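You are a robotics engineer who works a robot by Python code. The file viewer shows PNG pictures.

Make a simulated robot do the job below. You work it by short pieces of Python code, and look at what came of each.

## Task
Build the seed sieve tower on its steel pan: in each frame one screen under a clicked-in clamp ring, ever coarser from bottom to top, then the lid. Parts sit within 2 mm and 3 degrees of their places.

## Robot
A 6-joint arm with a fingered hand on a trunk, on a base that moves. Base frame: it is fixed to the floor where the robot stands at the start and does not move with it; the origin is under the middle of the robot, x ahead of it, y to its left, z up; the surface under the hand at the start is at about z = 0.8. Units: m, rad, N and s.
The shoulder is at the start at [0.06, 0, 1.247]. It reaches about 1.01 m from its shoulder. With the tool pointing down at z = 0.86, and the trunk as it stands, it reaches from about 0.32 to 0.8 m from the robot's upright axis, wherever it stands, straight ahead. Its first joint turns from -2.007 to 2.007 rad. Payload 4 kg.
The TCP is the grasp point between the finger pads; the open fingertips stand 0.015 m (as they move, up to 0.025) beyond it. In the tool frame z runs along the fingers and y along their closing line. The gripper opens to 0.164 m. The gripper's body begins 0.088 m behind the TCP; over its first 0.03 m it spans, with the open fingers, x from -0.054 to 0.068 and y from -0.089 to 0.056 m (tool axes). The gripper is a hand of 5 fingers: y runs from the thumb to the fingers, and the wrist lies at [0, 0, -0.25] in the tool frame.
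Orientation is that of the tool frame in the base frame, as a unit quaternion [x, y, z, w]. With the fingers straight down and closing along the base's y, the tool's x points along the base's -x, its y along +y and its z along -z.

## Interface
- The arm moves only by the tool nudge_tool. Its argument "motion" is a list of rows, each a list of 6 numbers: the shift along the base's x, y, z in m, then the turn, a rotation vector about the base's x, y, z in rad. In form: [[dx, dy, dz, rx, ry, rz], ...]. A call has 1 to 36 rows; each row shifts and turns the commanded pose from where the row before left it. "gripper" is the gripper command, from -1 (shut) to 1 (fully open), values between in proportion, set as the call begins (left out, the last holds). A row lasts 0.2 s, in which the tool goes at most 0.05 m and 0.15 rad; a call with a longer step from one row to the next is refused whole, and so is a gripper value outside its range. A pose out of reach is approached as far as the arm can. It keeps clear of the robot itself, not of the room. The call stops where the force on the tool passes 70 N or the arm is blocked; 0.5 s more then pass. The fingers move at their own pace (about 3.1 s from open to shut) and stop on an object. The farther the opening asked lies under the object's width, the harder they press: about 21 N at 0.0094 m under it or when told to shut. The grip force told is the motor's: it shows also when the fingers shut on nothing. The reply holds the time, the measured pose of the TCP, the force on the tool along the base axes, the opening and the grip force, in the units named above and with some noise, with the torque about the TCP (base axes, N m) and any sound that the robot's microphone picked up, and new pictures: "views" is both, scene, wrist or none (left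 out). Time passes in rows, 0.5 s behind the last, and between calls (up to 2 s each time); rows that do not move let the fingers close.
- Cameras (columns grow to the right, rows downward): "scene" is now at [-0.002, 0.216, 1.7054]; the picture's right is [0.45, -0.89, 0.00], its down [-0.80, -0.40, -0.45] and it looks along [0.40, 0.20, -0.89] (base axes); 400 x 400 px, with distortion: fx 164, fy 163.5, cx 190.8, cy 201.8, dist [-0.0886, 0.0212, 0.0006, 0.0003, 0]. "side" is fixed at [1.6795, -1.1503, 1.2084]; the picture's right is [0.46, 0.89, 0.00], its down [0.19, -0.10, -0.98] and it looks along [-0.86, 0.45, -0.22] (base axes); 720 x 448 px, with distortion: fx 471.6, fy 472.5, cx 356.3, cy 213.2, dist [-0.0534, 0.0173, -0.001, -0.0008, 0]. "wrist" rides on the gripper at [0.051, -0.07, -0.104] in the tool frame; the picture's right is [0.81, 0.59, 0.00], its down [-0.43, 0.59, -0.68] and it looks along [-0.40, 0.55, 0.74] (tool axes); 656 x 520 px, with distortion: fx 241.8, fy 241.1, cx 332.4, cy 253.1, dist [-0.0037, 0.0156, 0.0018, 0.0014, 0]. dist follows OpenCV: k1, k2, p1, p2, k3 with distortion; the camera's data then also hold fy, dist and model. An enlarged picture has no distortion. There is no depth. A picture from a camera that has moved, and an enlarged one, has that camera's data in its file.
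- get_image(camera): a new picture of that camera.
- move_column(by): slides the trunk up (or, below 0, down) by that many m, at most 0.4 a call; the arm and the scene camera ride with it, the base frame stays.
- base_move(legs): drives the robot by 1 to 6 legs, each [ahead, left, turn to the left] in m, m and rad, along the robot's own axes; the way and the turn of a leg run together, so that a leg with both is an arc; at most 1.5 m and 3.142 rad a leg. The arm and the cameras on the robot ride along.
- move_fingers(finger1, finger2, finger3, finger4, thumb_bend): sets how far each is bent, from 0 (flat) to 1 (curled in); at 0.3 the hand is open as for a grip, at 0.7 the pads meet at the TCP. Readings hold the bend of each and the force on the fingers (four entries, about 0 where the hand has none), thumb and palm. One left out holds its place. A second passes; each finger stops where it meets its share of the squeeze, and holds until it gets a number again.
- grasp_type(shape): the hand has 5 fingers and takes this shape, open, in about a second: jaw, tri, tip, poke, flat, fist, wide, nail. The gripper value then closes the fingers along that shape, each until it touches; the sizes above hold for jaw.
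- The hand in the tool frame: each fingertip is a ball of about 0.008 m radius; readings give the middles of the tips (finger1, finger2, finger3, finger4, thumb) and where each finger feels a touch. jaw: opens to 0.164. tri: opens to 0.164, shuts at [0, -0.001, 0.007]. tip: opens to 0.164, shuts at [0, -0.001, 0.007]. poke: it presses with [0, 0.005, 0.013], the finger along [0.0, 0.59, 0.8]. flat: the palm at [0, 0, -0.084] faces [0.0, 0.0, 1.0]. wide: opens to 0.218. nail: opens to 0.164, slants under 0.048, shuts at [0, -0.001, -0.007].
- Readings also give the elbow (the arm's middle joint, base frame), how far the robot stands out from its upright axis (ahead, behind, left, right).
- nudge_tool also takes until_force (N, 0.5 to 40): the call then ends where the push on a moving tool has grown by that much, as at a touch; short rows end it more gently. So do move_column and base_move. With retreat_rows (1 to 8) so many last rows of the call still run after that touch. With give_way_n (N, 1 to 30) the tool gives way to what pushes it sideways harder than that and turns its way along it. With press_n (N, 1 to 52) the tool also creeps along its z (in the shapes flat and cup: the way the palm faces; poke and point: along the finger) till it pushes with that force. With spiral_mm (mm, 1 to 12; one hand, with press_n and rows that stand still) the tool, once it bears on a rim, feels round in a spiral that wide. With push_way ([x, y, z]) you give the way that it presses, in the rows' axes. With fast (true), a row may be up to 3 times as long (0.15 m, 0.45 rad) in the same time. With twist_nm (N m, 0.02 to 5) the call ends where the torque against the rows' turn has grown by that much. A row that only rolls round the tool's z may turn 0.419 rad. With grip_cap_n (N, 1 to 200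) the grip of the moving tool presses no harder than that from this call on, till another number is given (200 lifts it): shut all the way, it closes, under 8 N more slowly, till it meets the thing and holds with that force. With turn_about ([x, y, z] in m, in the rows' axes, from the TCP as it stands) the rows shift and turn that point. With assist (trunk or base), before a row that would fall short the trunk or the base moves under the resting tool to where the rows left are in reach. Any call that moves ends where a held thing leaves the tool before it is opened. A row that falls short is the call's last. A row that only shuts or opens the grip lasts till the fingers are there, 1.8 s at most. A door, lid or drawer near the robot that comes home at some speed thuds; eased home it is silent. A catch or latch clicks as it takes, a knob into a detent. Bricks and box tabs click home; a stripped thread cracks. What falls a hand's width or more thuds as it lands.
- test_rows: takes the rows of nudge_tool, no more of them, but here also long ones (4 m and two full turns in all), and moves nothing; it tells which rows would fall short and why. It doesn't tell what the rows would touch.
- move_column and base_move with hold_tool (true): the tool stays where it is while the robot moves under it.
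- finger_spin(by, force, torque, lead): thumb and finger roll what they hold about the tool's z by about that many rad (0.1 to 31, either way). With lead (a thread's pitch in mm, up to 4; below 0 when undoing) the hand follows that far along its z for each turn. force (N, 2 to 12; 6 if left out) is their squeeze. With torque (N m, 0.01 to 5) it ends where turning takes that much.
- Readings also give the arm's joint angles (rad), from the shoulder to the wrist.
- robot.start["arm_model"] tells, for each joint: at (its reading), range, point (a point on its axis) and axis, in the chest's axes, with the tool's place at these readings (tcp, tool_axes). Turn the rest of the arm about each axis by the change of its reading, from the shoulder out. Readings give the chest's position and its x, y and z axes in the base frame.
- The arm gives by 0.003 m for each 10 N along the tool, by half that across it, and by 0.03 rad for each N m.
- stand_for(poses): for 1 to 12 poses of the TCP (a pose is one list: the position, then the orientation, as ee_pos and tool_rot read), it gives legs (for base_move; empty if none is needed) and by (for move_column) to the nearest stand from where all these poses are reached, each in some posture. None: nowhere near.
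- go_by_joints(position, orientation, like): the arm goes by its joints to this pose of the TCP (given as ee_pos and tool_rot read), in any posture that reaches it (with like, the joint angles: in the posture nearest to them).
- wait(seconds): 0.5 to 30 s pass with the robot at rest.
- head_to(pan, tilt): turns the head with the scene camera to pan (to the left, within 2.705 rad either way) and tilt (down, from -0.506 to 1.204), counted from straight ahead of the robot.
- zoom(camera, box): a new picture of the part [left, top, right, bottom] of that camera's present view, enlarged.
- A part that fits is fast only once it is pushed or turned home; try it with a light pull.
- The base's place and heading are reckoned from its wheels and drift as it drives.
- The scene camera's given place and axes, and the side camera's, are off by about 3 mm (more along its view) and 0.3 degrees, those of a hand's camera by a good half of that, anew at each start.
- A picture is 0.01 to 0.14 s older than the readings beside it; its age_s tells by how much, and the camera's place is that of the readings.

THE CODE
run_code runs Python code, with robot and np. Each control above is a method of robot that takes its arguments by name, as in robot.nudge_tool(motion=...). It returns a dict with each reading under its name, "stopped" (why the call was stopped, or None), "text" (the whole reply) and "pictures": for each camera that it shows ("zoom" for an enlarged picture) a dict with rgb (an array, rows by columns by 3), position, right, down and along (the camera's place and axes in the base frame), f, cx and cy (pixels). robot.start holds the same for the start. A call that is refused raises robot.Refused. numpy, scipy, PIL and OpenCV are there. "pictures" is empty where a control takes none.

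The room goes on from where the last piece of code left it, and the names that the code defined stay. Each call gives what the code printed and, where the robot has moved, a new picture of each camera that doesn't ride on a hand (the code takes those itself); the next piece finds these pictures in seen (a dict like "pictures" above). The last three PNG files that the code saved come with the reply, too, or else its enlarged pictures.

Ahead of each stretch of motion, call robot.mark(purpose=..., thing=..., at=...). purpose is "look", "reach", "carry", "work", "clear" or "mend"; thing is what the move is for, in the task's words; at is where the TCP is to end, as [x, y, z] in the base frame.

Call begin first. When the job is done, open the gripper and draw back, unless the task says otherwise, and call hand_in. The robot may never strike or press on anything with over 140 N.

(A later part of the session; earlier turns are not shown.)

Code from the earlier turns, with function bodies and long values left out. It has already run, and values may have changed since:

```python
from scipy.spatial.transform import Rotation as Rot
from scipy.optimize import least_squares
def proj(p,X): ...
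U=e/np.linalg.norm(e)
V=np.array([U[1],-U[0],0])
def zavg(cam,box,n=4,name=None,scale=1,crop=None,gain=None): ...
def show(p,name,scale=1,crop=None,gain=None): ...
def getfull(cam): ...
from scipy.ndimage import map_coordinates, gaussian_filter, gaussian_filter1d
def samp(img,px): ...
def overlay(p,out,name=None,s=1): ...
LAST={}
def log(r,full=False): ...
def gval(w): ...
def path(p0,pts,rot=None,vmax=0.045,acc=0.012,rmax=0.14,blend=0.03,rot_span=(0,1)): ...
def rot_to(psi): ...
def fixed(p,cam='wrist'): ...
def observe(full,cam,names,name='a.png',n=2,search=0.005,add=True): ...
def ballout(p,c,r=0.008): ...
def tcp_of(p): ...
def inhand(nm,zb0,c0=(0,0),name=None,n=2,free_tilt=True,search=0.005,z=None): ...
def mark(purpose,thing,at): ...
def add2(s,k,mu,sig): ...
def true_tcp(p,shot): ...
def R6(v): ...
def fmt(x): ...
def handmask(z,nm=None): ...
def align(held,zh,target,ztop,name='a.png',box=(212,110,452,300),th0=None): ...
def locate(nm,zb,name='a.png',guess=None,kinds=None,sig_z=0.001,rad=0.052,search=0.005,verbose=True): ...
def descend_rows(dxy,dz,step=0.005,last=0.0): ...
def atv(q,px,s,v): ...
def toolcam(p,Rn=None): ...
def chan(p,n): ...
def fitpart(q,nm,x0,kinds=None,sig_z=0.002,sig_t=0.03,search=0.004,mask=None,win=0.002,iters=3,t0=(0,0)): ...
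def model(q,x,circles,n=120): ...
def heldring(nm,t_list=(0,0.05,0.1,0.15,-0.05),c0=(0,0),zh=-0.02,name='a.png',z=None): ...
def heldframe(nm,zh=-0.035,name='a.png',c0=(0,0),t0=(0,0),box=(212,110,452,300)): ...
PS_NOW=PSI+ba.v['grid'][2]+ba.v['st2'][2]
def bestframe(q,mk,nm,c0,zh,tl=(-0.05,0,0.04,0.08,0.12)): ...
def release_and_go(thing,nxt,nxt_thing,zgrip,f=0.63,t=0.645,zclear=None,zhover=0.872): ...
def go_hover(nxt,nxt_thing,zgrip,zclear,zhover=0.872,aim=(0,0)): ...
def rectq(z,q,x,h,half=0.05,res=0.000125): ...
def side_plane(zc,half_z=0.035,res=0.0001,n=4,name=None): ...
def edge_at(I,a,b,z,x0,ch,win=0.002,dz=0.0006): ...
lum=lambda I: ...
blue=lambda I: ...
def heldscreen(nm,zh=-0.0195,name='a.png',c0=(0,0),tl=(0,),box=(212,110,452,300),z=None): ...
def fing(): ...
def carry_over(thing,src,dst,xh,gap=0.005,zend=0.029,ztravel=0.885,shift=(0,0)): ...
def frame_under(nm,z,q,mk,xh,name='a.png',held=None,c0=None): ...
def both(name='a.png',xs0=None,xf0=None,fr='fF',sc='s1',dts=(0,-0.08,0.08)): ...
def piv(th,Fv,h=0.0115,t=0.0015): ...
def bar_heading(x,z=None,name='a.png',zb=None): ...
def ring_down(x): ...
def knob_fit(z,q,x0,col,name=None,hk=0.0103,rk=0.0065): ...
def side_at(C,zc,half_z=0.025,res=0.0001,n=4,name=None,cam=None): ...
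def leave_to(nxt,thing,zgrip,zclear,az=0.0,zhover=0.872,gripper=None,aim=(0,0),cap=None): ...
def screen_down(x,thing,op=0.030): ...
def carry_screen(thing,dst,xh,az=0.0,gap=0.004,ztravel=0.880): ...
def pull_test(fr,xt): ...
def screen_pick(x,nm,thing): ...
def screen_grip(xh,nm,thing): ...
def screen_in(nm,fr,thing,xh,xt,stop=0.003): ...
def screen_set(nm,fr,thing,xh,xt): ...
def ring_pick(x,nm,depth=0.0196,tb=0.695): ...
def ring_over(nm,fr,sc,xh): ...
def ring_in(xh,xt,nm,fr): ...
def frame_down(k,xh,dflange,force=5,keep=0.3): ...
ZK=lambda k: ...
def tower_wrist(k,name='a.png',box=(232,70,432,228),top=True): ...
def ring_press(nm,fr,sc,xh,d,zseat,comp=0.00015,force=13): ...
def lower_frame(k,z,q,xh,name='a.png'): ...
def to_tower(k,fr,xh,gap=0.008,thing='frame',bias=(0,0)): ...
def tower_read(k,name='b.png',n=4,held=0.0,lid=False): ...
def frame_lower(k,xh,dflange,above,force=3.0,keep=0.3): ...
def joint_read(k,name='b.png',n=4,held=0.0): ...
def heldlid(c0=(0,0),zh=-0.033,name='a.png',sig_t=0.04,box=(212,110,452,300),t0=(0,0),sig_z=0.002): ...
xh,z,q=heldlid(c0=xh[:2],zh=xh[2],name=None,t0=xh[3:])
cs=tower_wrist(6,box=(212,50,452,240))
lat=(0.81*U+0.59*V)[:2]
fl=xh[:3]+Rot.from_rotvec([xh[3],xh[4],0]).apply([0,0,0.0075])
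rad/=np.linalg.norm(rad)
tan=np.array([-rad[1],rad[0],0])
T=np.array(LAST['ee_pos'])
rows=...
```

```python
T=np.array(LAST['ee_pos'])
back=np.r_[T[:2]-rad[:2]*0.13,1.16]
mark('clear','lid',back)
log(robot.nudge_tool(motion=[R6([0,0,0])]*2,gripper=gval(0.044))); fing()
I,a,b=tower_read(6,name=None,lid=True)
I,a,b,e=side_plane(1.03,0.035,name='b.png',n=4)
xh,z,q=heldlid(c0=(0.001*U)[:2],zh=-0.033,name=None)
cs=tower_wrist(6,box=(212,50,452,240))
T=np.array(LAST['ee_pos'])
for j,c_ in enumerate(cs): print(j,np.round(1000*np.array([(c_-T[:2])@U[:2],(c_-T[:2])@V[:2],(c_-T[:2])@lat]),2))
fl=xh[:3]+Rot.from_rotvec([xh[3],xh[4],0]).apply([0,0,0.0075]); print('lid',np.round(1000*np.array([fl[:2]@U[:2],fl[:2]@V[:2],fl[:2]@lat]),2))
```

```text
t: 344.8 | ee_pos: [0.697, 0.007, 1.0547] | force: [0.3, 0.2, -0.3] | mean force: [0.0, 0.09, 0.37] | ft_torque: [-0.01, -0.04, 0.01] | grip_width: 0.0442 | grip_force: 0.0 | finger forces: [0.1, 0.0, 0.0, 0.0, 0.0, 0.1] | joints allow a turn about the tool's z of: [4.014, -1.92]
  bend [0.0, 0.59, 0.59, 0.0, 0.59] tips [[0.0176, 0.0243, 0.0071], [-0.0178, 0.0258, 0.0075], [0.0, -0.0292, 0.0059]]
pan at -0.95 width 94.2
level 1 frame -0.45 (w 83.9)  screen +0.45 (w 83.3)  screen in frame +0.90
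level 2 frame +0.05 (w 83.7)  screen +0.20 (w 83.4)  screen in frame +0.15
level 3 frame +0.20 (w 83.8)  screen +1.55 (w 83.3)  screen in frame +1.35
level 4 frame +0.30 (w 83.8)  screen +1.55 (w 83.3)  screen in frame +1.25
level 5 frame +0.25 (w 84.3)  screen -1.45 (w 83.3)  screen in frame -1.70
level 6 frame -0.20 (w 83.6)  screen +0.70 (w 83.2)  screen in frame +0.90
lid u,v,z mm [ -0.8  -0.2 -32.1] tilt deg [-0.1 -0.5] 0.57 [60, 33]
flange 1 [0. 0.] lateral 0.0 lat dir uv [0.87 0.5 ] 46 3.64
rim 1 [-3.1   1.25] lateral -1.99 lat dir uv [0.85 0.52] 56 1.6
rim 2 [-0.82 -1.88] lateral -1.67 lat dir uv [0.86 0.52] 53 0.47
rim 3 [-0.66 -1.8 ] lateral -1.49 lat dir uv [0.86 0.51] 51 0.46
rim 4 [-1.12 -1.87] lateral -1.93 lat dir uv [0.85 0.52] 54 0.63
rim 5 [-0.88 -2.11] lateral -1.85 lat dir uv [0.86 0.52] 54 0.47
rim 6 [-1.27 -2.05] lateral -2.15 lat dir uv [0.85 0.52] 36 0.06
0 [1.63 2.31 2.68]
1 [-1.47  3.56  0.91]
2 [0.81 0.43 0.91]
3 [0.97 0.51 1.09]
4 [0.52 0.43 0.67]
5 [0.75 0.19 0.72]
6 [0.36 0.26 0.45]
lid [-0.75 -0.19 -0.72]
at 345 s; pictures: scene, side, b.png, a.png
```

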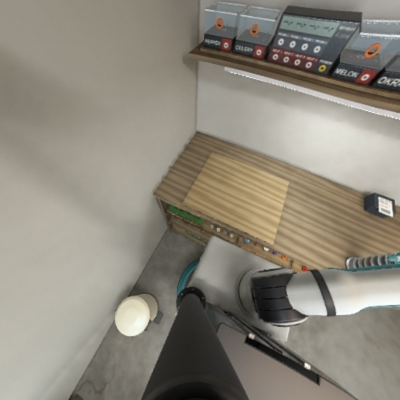

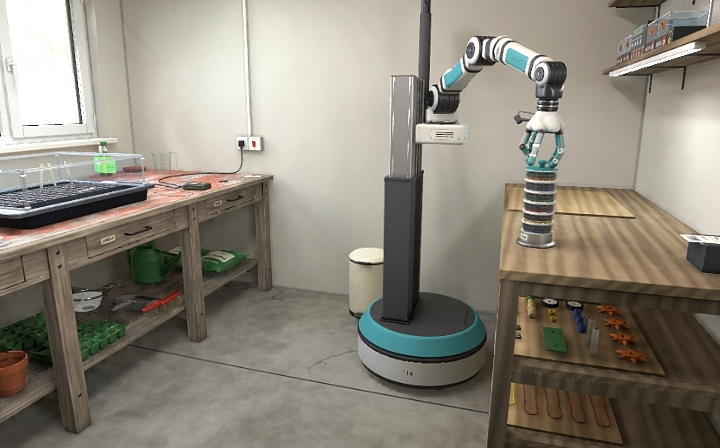

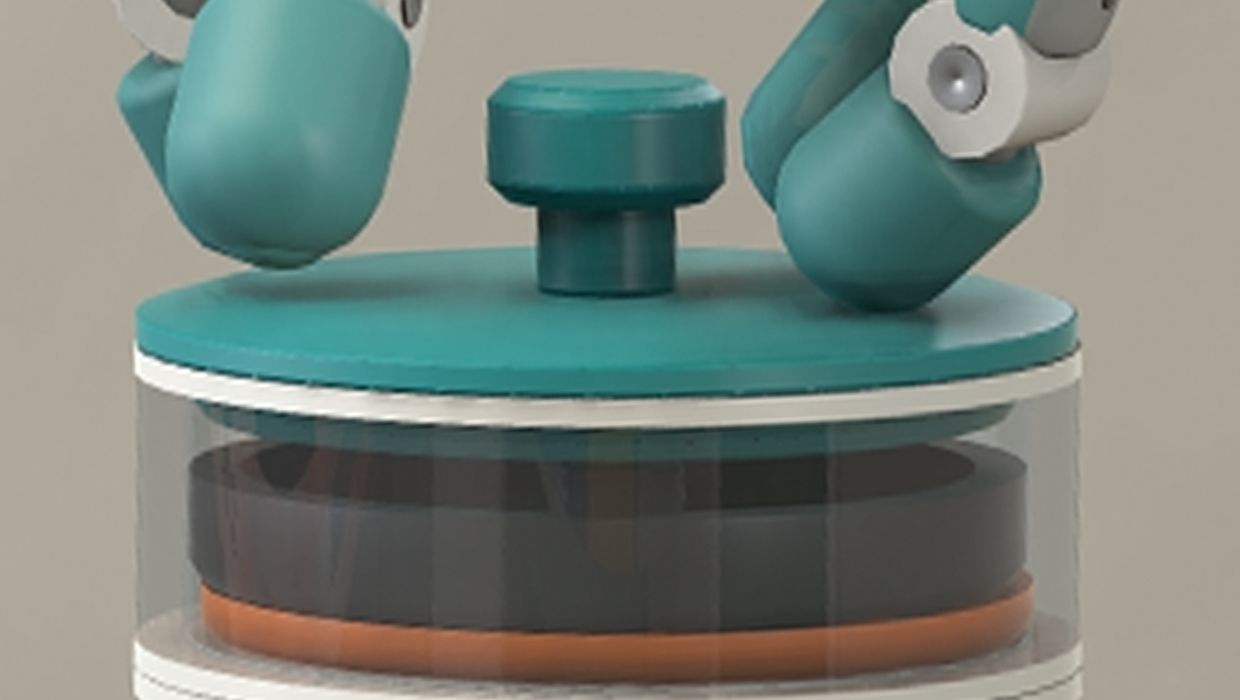

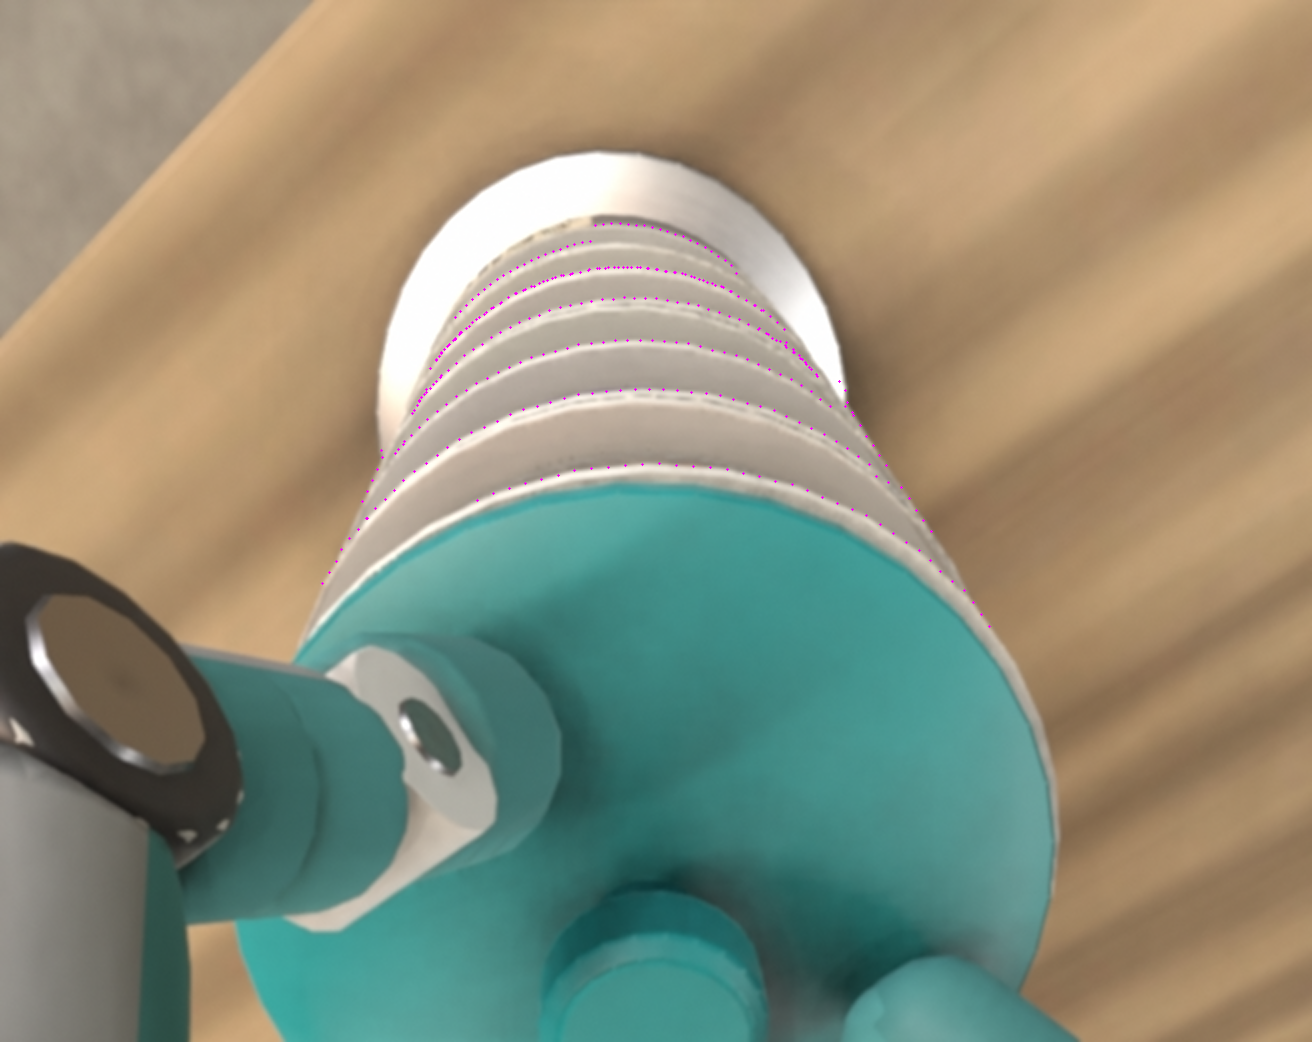

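```python
def arcfit(z,q,c0,h,r,chf,sg,span=62,win=0.003,mask=None,free_r=False):
    """near-side arc of a circle at height h (TCP frame): lateral and along-view offsets"""
    I=gaussian_filter(chf(z['rgb'].astype(float)),0.8); c=np.array(c0,float)
    dv=q['position'][:2]-c; dv/=np.linalg.norm(dv); la=np.array([-dv[1],dv[0]]); la*=np.sign(la@lat)
    th=np.radians(np.arange(-span,span+0.1,1.0)); E=np.c_[np.outer(np.cos(th),dv)+np.outer(np.sin(th),la),0*th]
    for it in range(3):
        w=win if it==0 else 0.0009; t=np.arange(-w,w+1e-9,0.00005); o=np.r_[c,h]
        pr=samp(I,proj(q,(o+(r+t)[None,:,None]*E[:,None,:]).reshape(-1,3))).reshape(len(E),-1)
        g=-sg*gaussian_filter1d(pr,4,axis=1,order=1,mode='nearest'); k=g.argmax(1); rr=t[k]; P=proj(q,o+(r+rr)[:,None]*E); ok=(k>0)&(k<len(t)-1)
        s=least_squares(lambda x:(rr[ok]-E[ok,:2]@x)/0.00012,[0,0],loss='cauchy'); c=c+s.x
    return c,P[ok],np.median(np.abs(s.fun))
z=zavg('wrist',(232,70,432,228),6); q=toolcam(z); T=np.array(LAST['ee_pos']); zl=xh[2]   # lid bottom
res={}; ov=[]
for nm,h,chf,sg,span in [('lid',zl+0.009,lambda A:A[...,1]-A[...,0],1,52)]+[('rim%d'%j,zl+0.006-0.0027-0.032*(6-j),lambda A:A.mean(2),1,{6:52,5:54,4:54,3:54,2:50,1:40}[j]) for j in (6,5,4,3,2,1)]:
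    c,P,e=arcfit(z,q,(0.0005*U+0.0003*V)[:2] if nm!='lid' else xh[:2],h,0.047,chf,sg,span=span,win=0.0015); res[nm]=c; ov.append(('',P))
    print(nm,np.round(1000*np.array([c@U[:2],c@V[:2],c@lat]),2),round(e,2))
# the pan's foot
c,P,e=arcfit(z,q,(0.0005*U+0.0003*V)[:2],zl-(1.022-0.800)+0.0,0.058,lambda A:A[...,2],1,span=85,win=0.004); ov.append(('',P)); print('pan foot',np.round(1000*np.array([c@U[:2],c@V[:2],c@lat]),2),round(e,2))
overlay(z,ov,'a.png',2)
print(LAST['tool_rot'],q['along'],q['right'])
```

```text
lid [-1.   -0.36 -1.02] 0.83
rim6 [0.31 0.08 0.29] 0.42
rim5 [0.81 0.16 0.75] 0.43
rim4 [0.45 0.42 0.61] 0.83
rim3 [0.97 0.48 1.06] 0.42
rim2 [0.83 0.44 0.93] 0.41
rim1 [0.38 0.13 0.39] 0.48
pan foot [-0.86  0.97 -0.13] 0.86
[0.383, 0.923, 0.007, -0.033] [ 0.6265  0.1342 -0.7677] [-0.1544  0.9869  0.0465]
at 345 s; pictures: a.png
```

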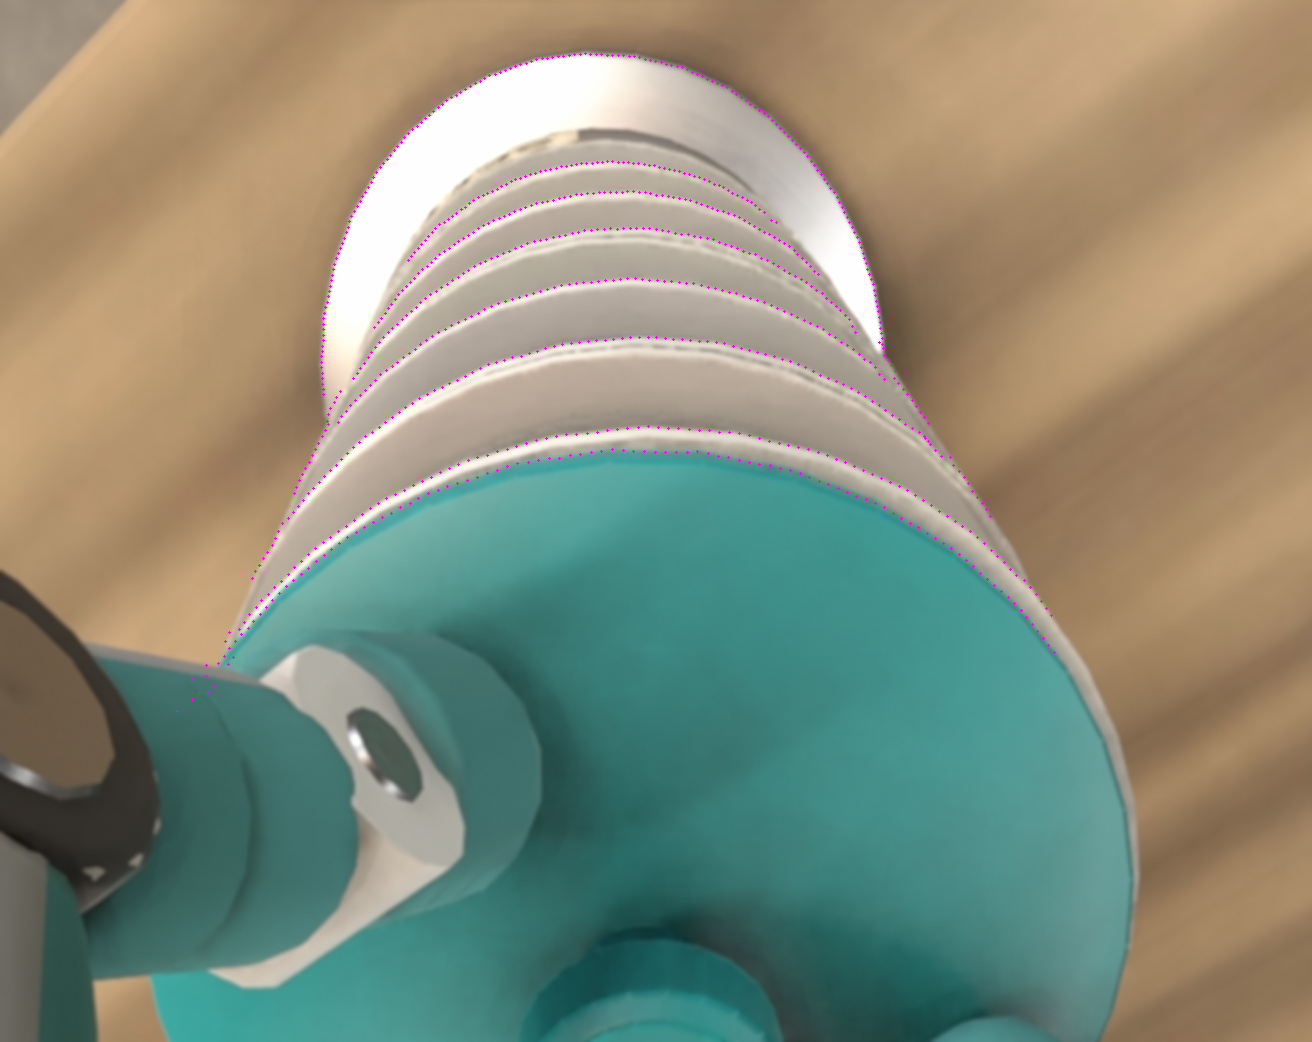

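```python
T=np.array(LAST['ee_pos']); mark('mend','lid',T+V*0.0005)
log(robot.nudge_tool(motion=[R6(V*0.0005),R6([0,0,0]),R6([0,0,0]),R6([0,0,0]),R6([0,0,0])],gripper=gval(0.022),grip_cap_n=8)); fing()
def lid_read(name='a.png'):
    xh,z,q=heldlid(c0=(0*U)[:2],zh=-0.0325,name=None,sig_t=0.004)
    z=zavg('wrist',(232,70,432,228),4); q=toolcam(z); zl=xh[2]; res={}; ov=[]
    for nm,h,chf,sg,span in [('lid',zl+0.009,lambda A:A[...,1]-A[...,0],1,46)]+[('rim%d'%j,zl+0.006-0.0027-0.032*(6-j),lambda A:A.mean(2),1,{6:48,5:54,4:54,3:54,2:50,1:40}[j]) for j in (6,5,4,3,2,1)]:
        c,P,e=arcfit(z,q,xh[:2]*0.5+(0.0003*U+0.0002*V)[:2] if nm!='lid' else xh[:2],h,0.047,chf,sg,span=span,win=0.0013); res[nm]=c; ov.append(('',P))
        print(nm,np.round(1000*np.array([c@U[:2],c@V[:2],c@lat]),2),round(e,2))
    overlay(z,ov,name,2); return res
res=lid_read()
I,a,b=tower_read(6,name=None,lid=True)
I,a,b,e=side_plane(1.03,0.035,name='b.png',n=4)
```

```text
t: 347.3 | ee_pos: [0.6992, 0.0072, 1.0565] | force: [-0.1, 0.0, 0.0] | mean force: [0.1, 0.07, 0.11] | ft_torque: [-0.02, -0.02, 0.01] | grip_width: 0.0238 | grip_force: 3.9 | finger forces: [0.0, 0.9, 1.8, 0.0, 2.0, 0.0] | touch: [-, [0.0066, 0.0099, 0.0043], [-0.0071, 0.0101, 0.0074], -, [-0.0009, -0.0117, 0.0064]] | joints allow a turn about the tool's z of: [4.014, -1.92]
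  bend [0.21, 0.65, 0.65, 0.17, 0.64] tips [[0.0117, 0.0151, 0.005], [-0.0103, 0.0155, 0.0062], [-0.0004, -0.0179, 0.0061]]
lid u,v,z mm [ -0.4  -1.3 -32.3] tilt deg [ 0.  -0.1] 0.46 [58, 33]
lid [-0.48 -1.32 -1.17] 0.81
rim6 [-0.07 -0.31 -0.24] 0.45
rim5 [ 0.26 -0.21  0.09] 0.43
rim4 [-0.09  0.05 -0.04] 0.81
rim3 [0.28 0.11 0.29] 0.42
rim2 [0.13 0.05 0.14] 0.42
rim1 [-0.34 -0.27 -0.43] 0.44
pan at -0.95 width 94.2
level 1 frame -0.45 (w 83.9)  screen +0.50 (w 83.4)  screen in frame +0.95
level 2 frame +0.05 (w 83.7)  screen +0.20 (w 83.4)  screen in frame +0.15
level 3 frame +0.20 (w 83.8)  screen +1.55 (w 83.3)  screen in frame +1.35
level 4 frame +0.30 (w 83.8)  screen +1.55 (w 83.3)  screen in frame +1.25
level 5 frame +0.25 (w 84.1)  screen -1.45 (w 83.3)  screen in frame -1.70
level 6 frame -0.30 (w 83.8)  screen +0.70 (w 83.2)  screen in frame +1.00
at 347 s; pictures: scene, side, a.png, b.png
```

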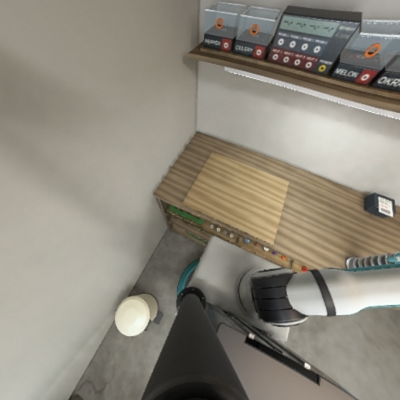

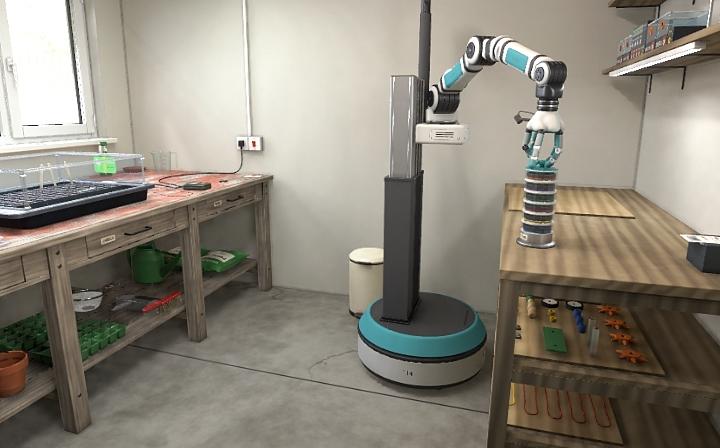

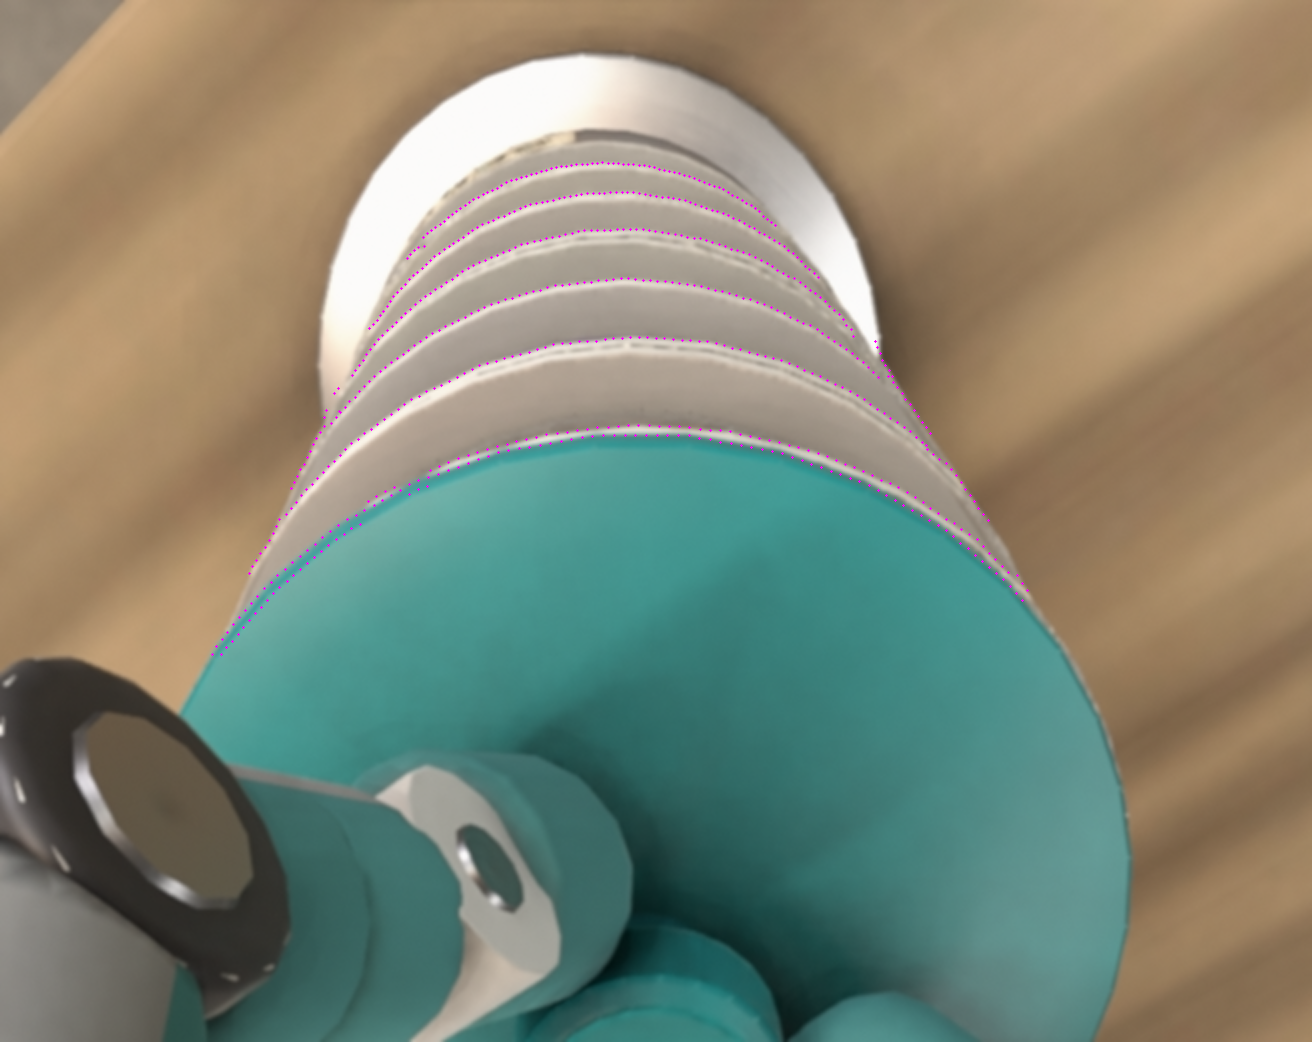

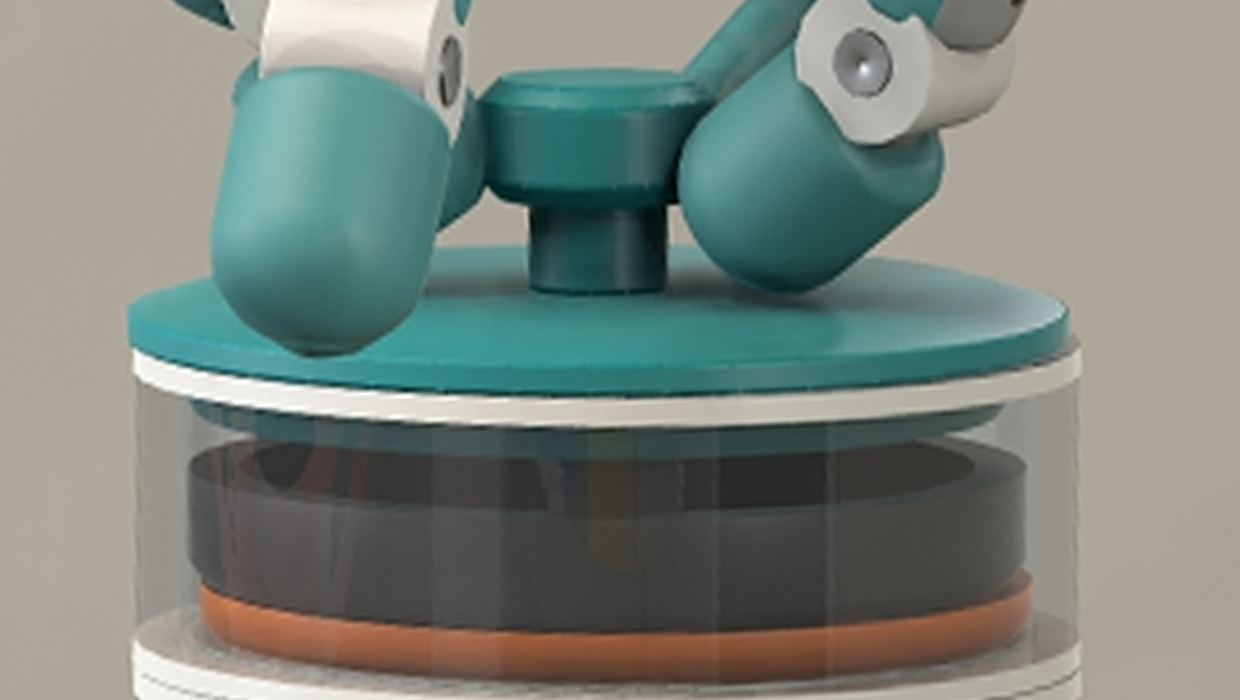

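```python
T=np.array(LAST['ee_pos']); dd=V*0.0011+U*0.0003; mark('mend','lid',T+dd)
log(robot.nudge_tool(motion=[R6(dd*0.5),R6(dd*0.5)])); fing()
res=lid_read()
I,a,b=tower_read(6,name=None,lid=True)
I,a,b,e=side_plane(1.03,0.035,name='b.png',n=4)
```

```text
t: 348.2 | ee_pos: [0.6984, 0.0082, 1.0559] | force: [-0.2, -0.7, 1.2] | ft_torque: [0.01, -0.05, 0.03] | grip_width: 0.025 | grip_force: 6.7 | finger forces: [0.1, 1.4, 2.2, 0.0, 2.6, 0.0] | touch: [-, [0.0053, 0.0099, 0.0048], [-0.0067, 0.0101, 0.0054], -, [-0.0008, -0.0119, 0.0048]] | joints allow a turn about the tool's z of: [4.014, -1.92]
  bend [0.2, 0.66, 0.65, 0.14, 0.64] tips [[0.0095, 0.0152, 0.0052], [-0.0103, 0.0155, 0.0062], [-0.0006, -0.0183, 0.0051]]
lid u,v,z mm [ -0.4  -1.4 -31.8] tilt deg [-0.  -0.1] 0.59 [59, 33]
lid [-0.52 -1.4  -1.25] 0.93
rim6 [ 0.06 -0.94 -0.51] 0.41
rim5 [ 0.5  -0.77 -0.05] 0.43
rim4 [ 0.18 -0.44 -0.11] 0.83
rim3 [ 0.58 -0.29  0.3 ] 0.42
rim2 [ 0.44 -0.27  0.2 ] 0.42
rim1 [-0.06 -0.54 -0.36] 0.44
pan at -0.95 width 94.2
level 1 frame -0.45 (w 83.9)  screen +0.45 (w 83.3)  screen in frame +0.90
level 2 frame +0.05 (w 83.7)  screen +0.20 (w 83.4)  screen in frame +0.15
level 3 frame +0.25 (w 83.7)  screen +1.55 (w 83.3)  screen in frame +1.30
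level 4 frame +0.30 (w 83.8)  screen +1.55 (w 83.3)  screen in frame +1.25
level 5 frame +0.25 (w 84.3)  screen -1.45 (w 83.3)  screen in frame -1.70
level 6 frame -0.30 (w 83.8)  screen +0.70 (w 83.2)  screen in frame +1.00
at 348 s; pictures: scene, side, a.png, b.png
```

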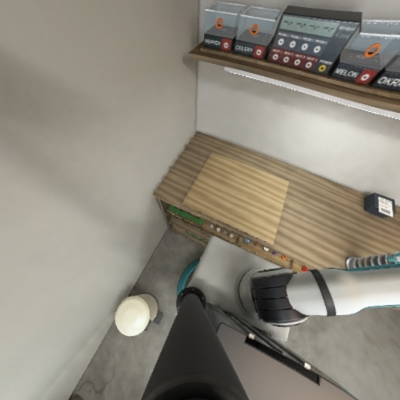

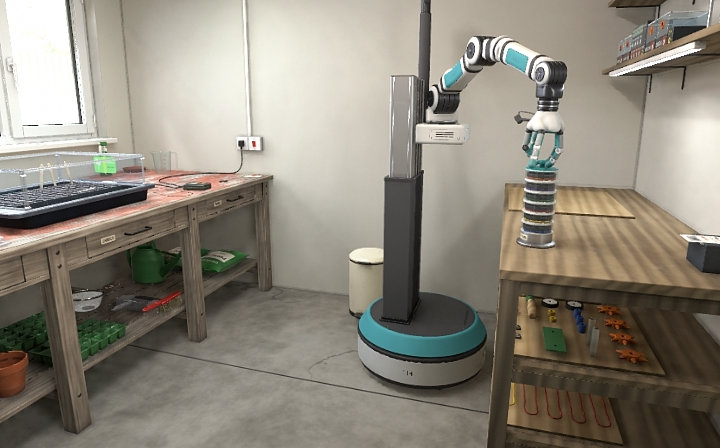

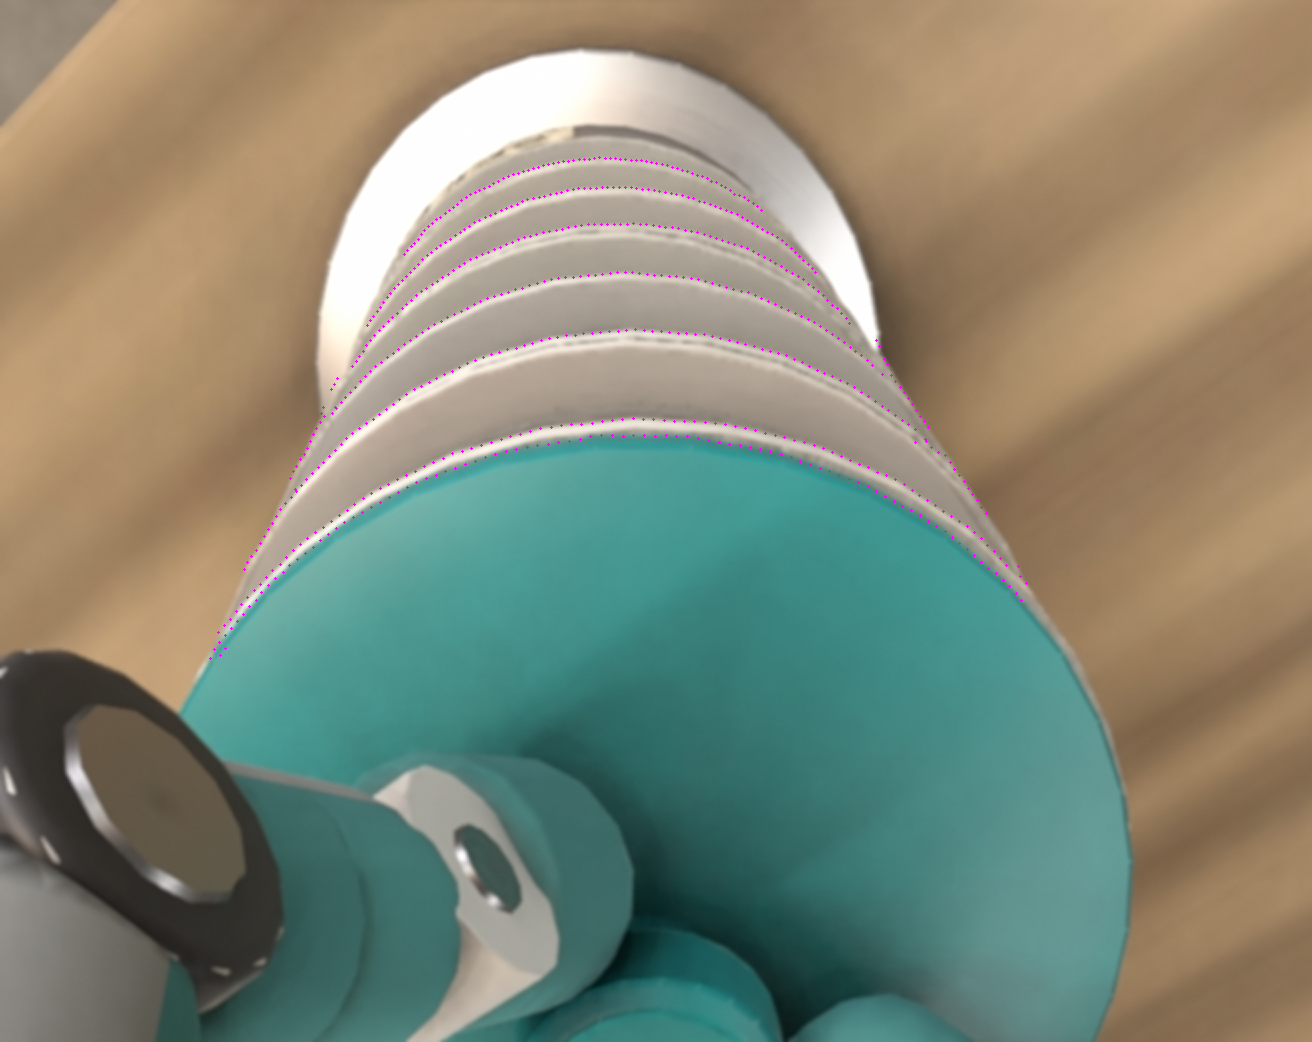

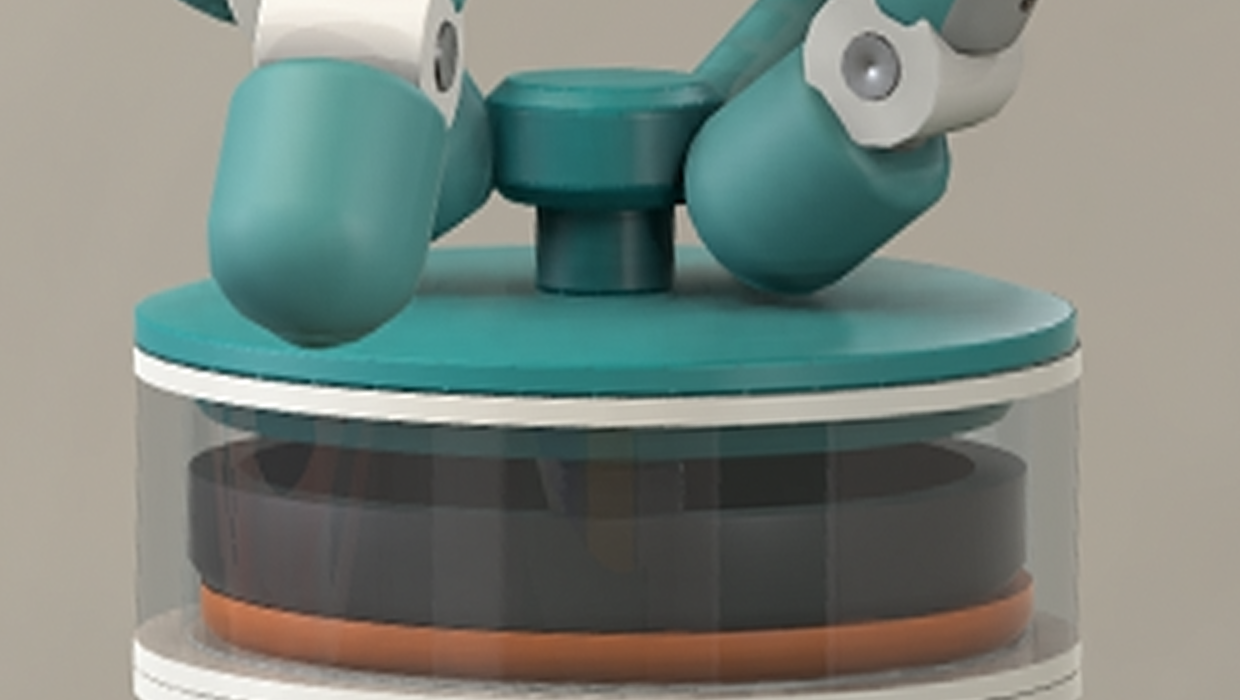

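```python
T=np.array(LAST['ee_pos']); back=np.r_[T[:2]-rad[:2]*0.14,1.17]
mark('clear','lid',back)
log(robot.nudge_tool(motion=[R6([0,0,0])],gripper=gval(0.044))); fing()
res=lid_read()
I,a,b=tower_read(6,name=None,lid=True)
I,a,b,e=side_plane(1.03,0.035,name='b.png',n=4)
```

```text
t: 349.9 | ee_pos: [0.6984, 0.0082, 1.056] | force: [-1.2, -0.4, 0.2] | mean force: [0.05, 0.01, 0.06] | ft_torque: [-0.04, 0.0, -0.03] | grip_width: 0.0444 | grip_force: 0.0 | finger forces: [0.1, 0.0, 0.1, 0.0, 0.1, 0.1] | joints allow a turn about the tool's z of: [4.014, -1.92]
  bend [0.0, 0.6, 0.6, 0.08, 0.59] tips [[0.0168, 0.0243, 0.0054], [-0.0171, 0.0238, 0.0059], [0.0003, -0.0298, 0.0056]]
lid u,v,z mm [ -0.4  -1.4 -32.1] tilt deg [-0.  -0.2] 0.6 [60, 33]
lid [-0.5  -1.43 -1.25] 0.92
rim6 [ 0.04 -0.91 -0.51] 0.41
rim5 [ 0.49 -0.73 -0.04] 0.42
rim4 [ 0.16 -0.4  -0.1 ] 0.93
rim3 [ 0.56 -0.23  0.32] 0.41
rim2 [ 0.43 -0.22  0.22] 0.42
rim1 [-0.08 -0.48 -0.35] 0.42
pan at -0.95 width 94.2
level 1 frame -0.45 (w 83.9)  screen +0.50 (w 83.4)  screen in frame +0.95
level 2 frame +0.05 (w 83.7)  screen +0.20 (w 83.4)  screen in frame +0.15
level 3 frame +0.25 (w 83.7)  screen +1.55 (w 83.3)  screen in frame +1.30
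level 4 frame +0.30 (w 83.8)  screen +1.55 (w 83.3)  screen in frame +1.25
level 5 frame +0.30 (w 84.2)  screen -1.45 (w 83.3)  screen in frame -1.75
level 6 frame -0.30 (w 83.8)  screen +0.70 (w 83.2)  screen in frame +1.00
at 350 s; pictures: scene, side, a.png, b.png
```

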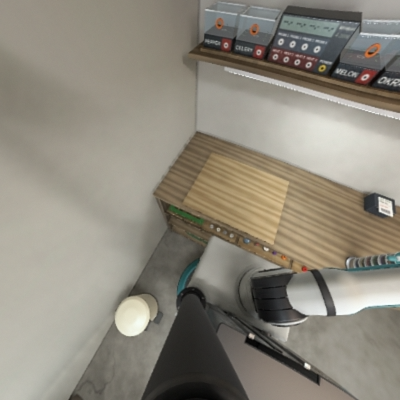

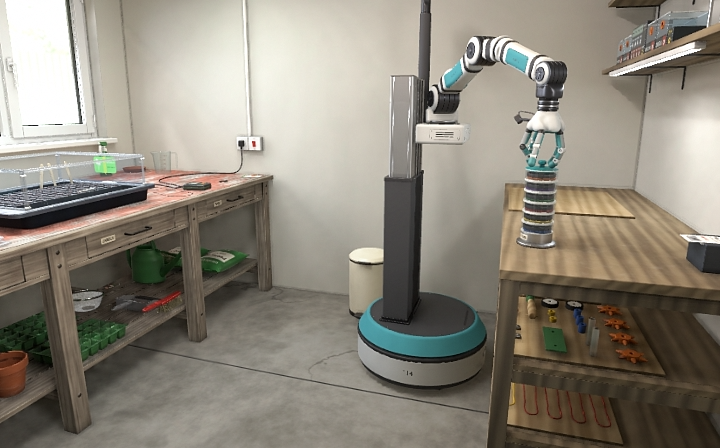

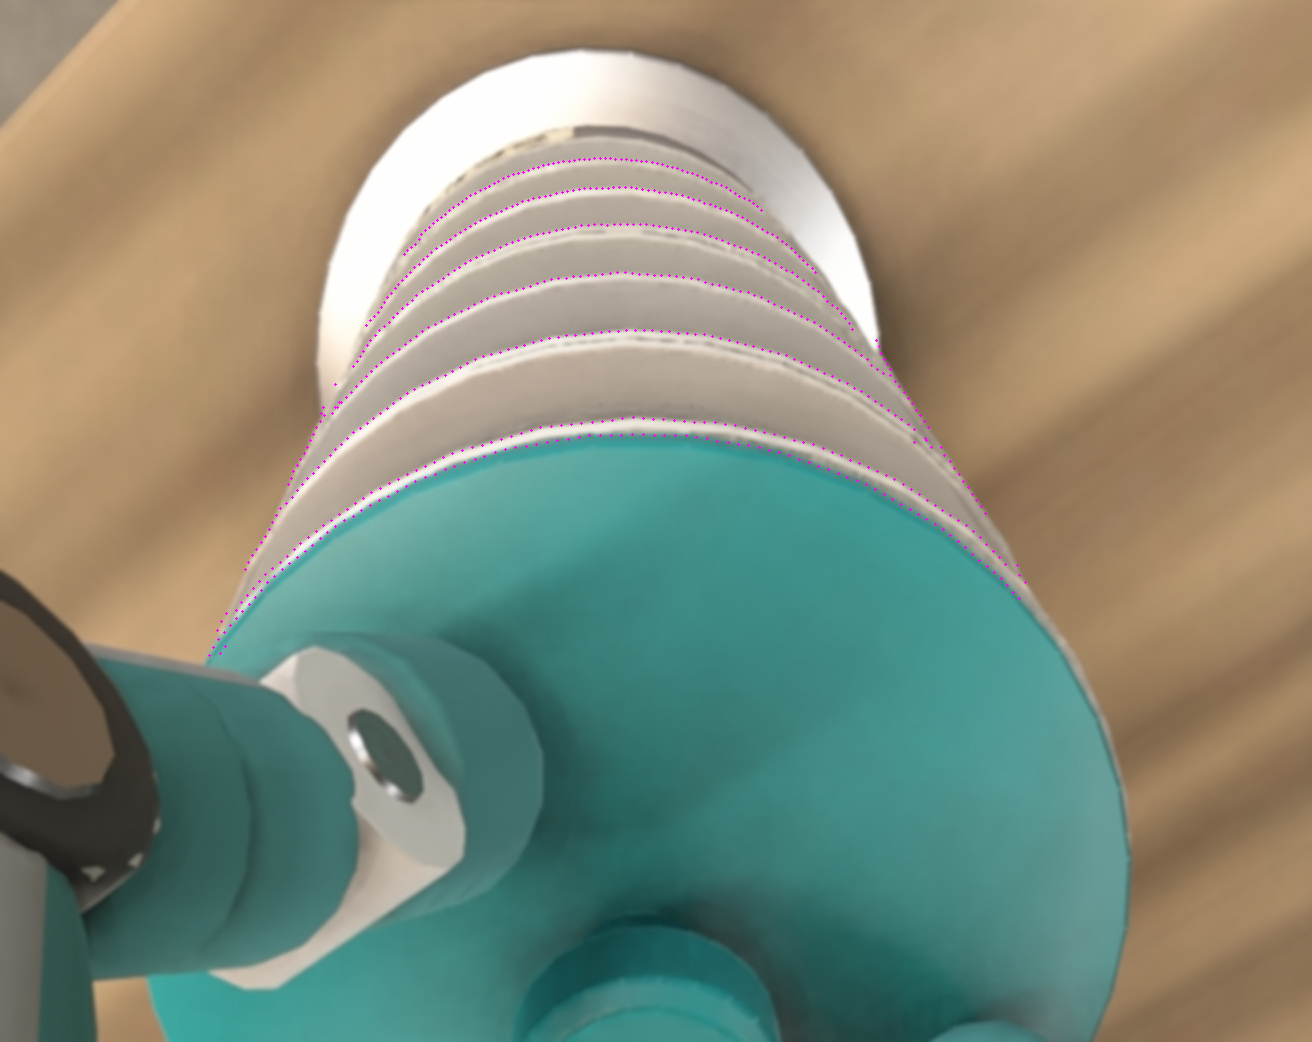

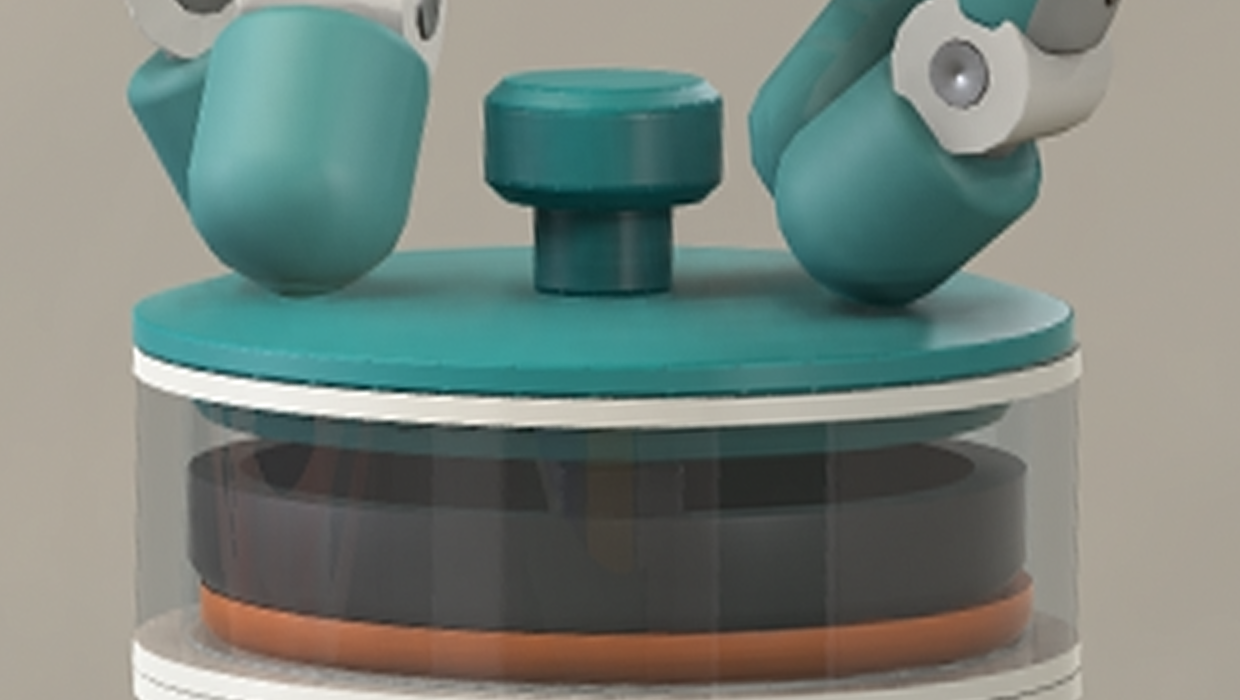

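```python
T=np.array(LAST['ee_pos']); back=T-V*0.19+[0,0,0.065]
mark('clear','lid',back)
rows=path(T,[T+[0,0,0.060],back],rot=rot_to(PS_NOW),acc=0.007,vmax=0.04,blend=0.02,rot_span=(0.2,0.95))
t=robot.test_rows(motion=rows)['text'].split('\n')[0]; print(len(rows),t); assert t.startswith('every')
k=2
log(robot.nudge_tool(motion=rows[:k]))
if not LAST['stopped']:
    log(robot.nudge_tool(motion=rows[k:],gripper=1.0,grip_cap_n=200))
print(LAST['stopped'],LAST['bend'])
I,a,b=tower_read(6,name='b.png',lid=True)
W=getfull('wrist'); show(W,'a.png',1.6)
```

```text
11 every row is in reach
t: 350.8 | ee_pos: [0.6995, 0.0077, 1.0762] | force: [-0.1, -0.3, 0.4] | ft_torque: [-0.02, 0.02, 0.0] | grip_width: 0.0444 | grip_force: 0.0 | finger forces: [0.1, 0.0, 0.0, 0.1, 0.0, 0.1] | joints allow a turn about the tool's z of: [4.014, -1.92]
t: 353.7 | ee_pos: [0.5617, -0.125, 1.1219] | force: [-0.4, 0.5, 0.5] | ft_torque: [0.03, 0.01, -0.02] | grip_width: 0.1631 | grip_force: 0.1 | finger forces: [0.0, 0.0, 0.0, 0.0, 0.0, 0.0] | joints allow a turn about the tool's z of: [4.189, -1.745]
None [0.0, 0.3, 0.3, 0.0, 0.3]
pan at -0.95 width 94.2
level 1 frame -0.45 (w 83.9)  screen +0.50 (w 83.4)  screen in frame +0.95
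level 2 frame +0.05 (w 83.7)  screen +0.20 (w 83.4)  screen in frame +0.15
level 3 frame +0.20 (w 83.8)  screen +1.55 (w 83.3)  screen in frame +1.35
level 4 frame +0.30 (w 83.8)  screen +1.55 (w 83.3)  screen in frame +1.25
level 5 frame +0.30 (w 84.2)  screen -1.40 (w 83.4)  screen in frame -1.70
level 6 frame -0.30 (w 83.8)  screen +0.70 (w 83.2)  screen in frame +1.00
at 354 s; pictures: scene, side, b.png, a.png
```

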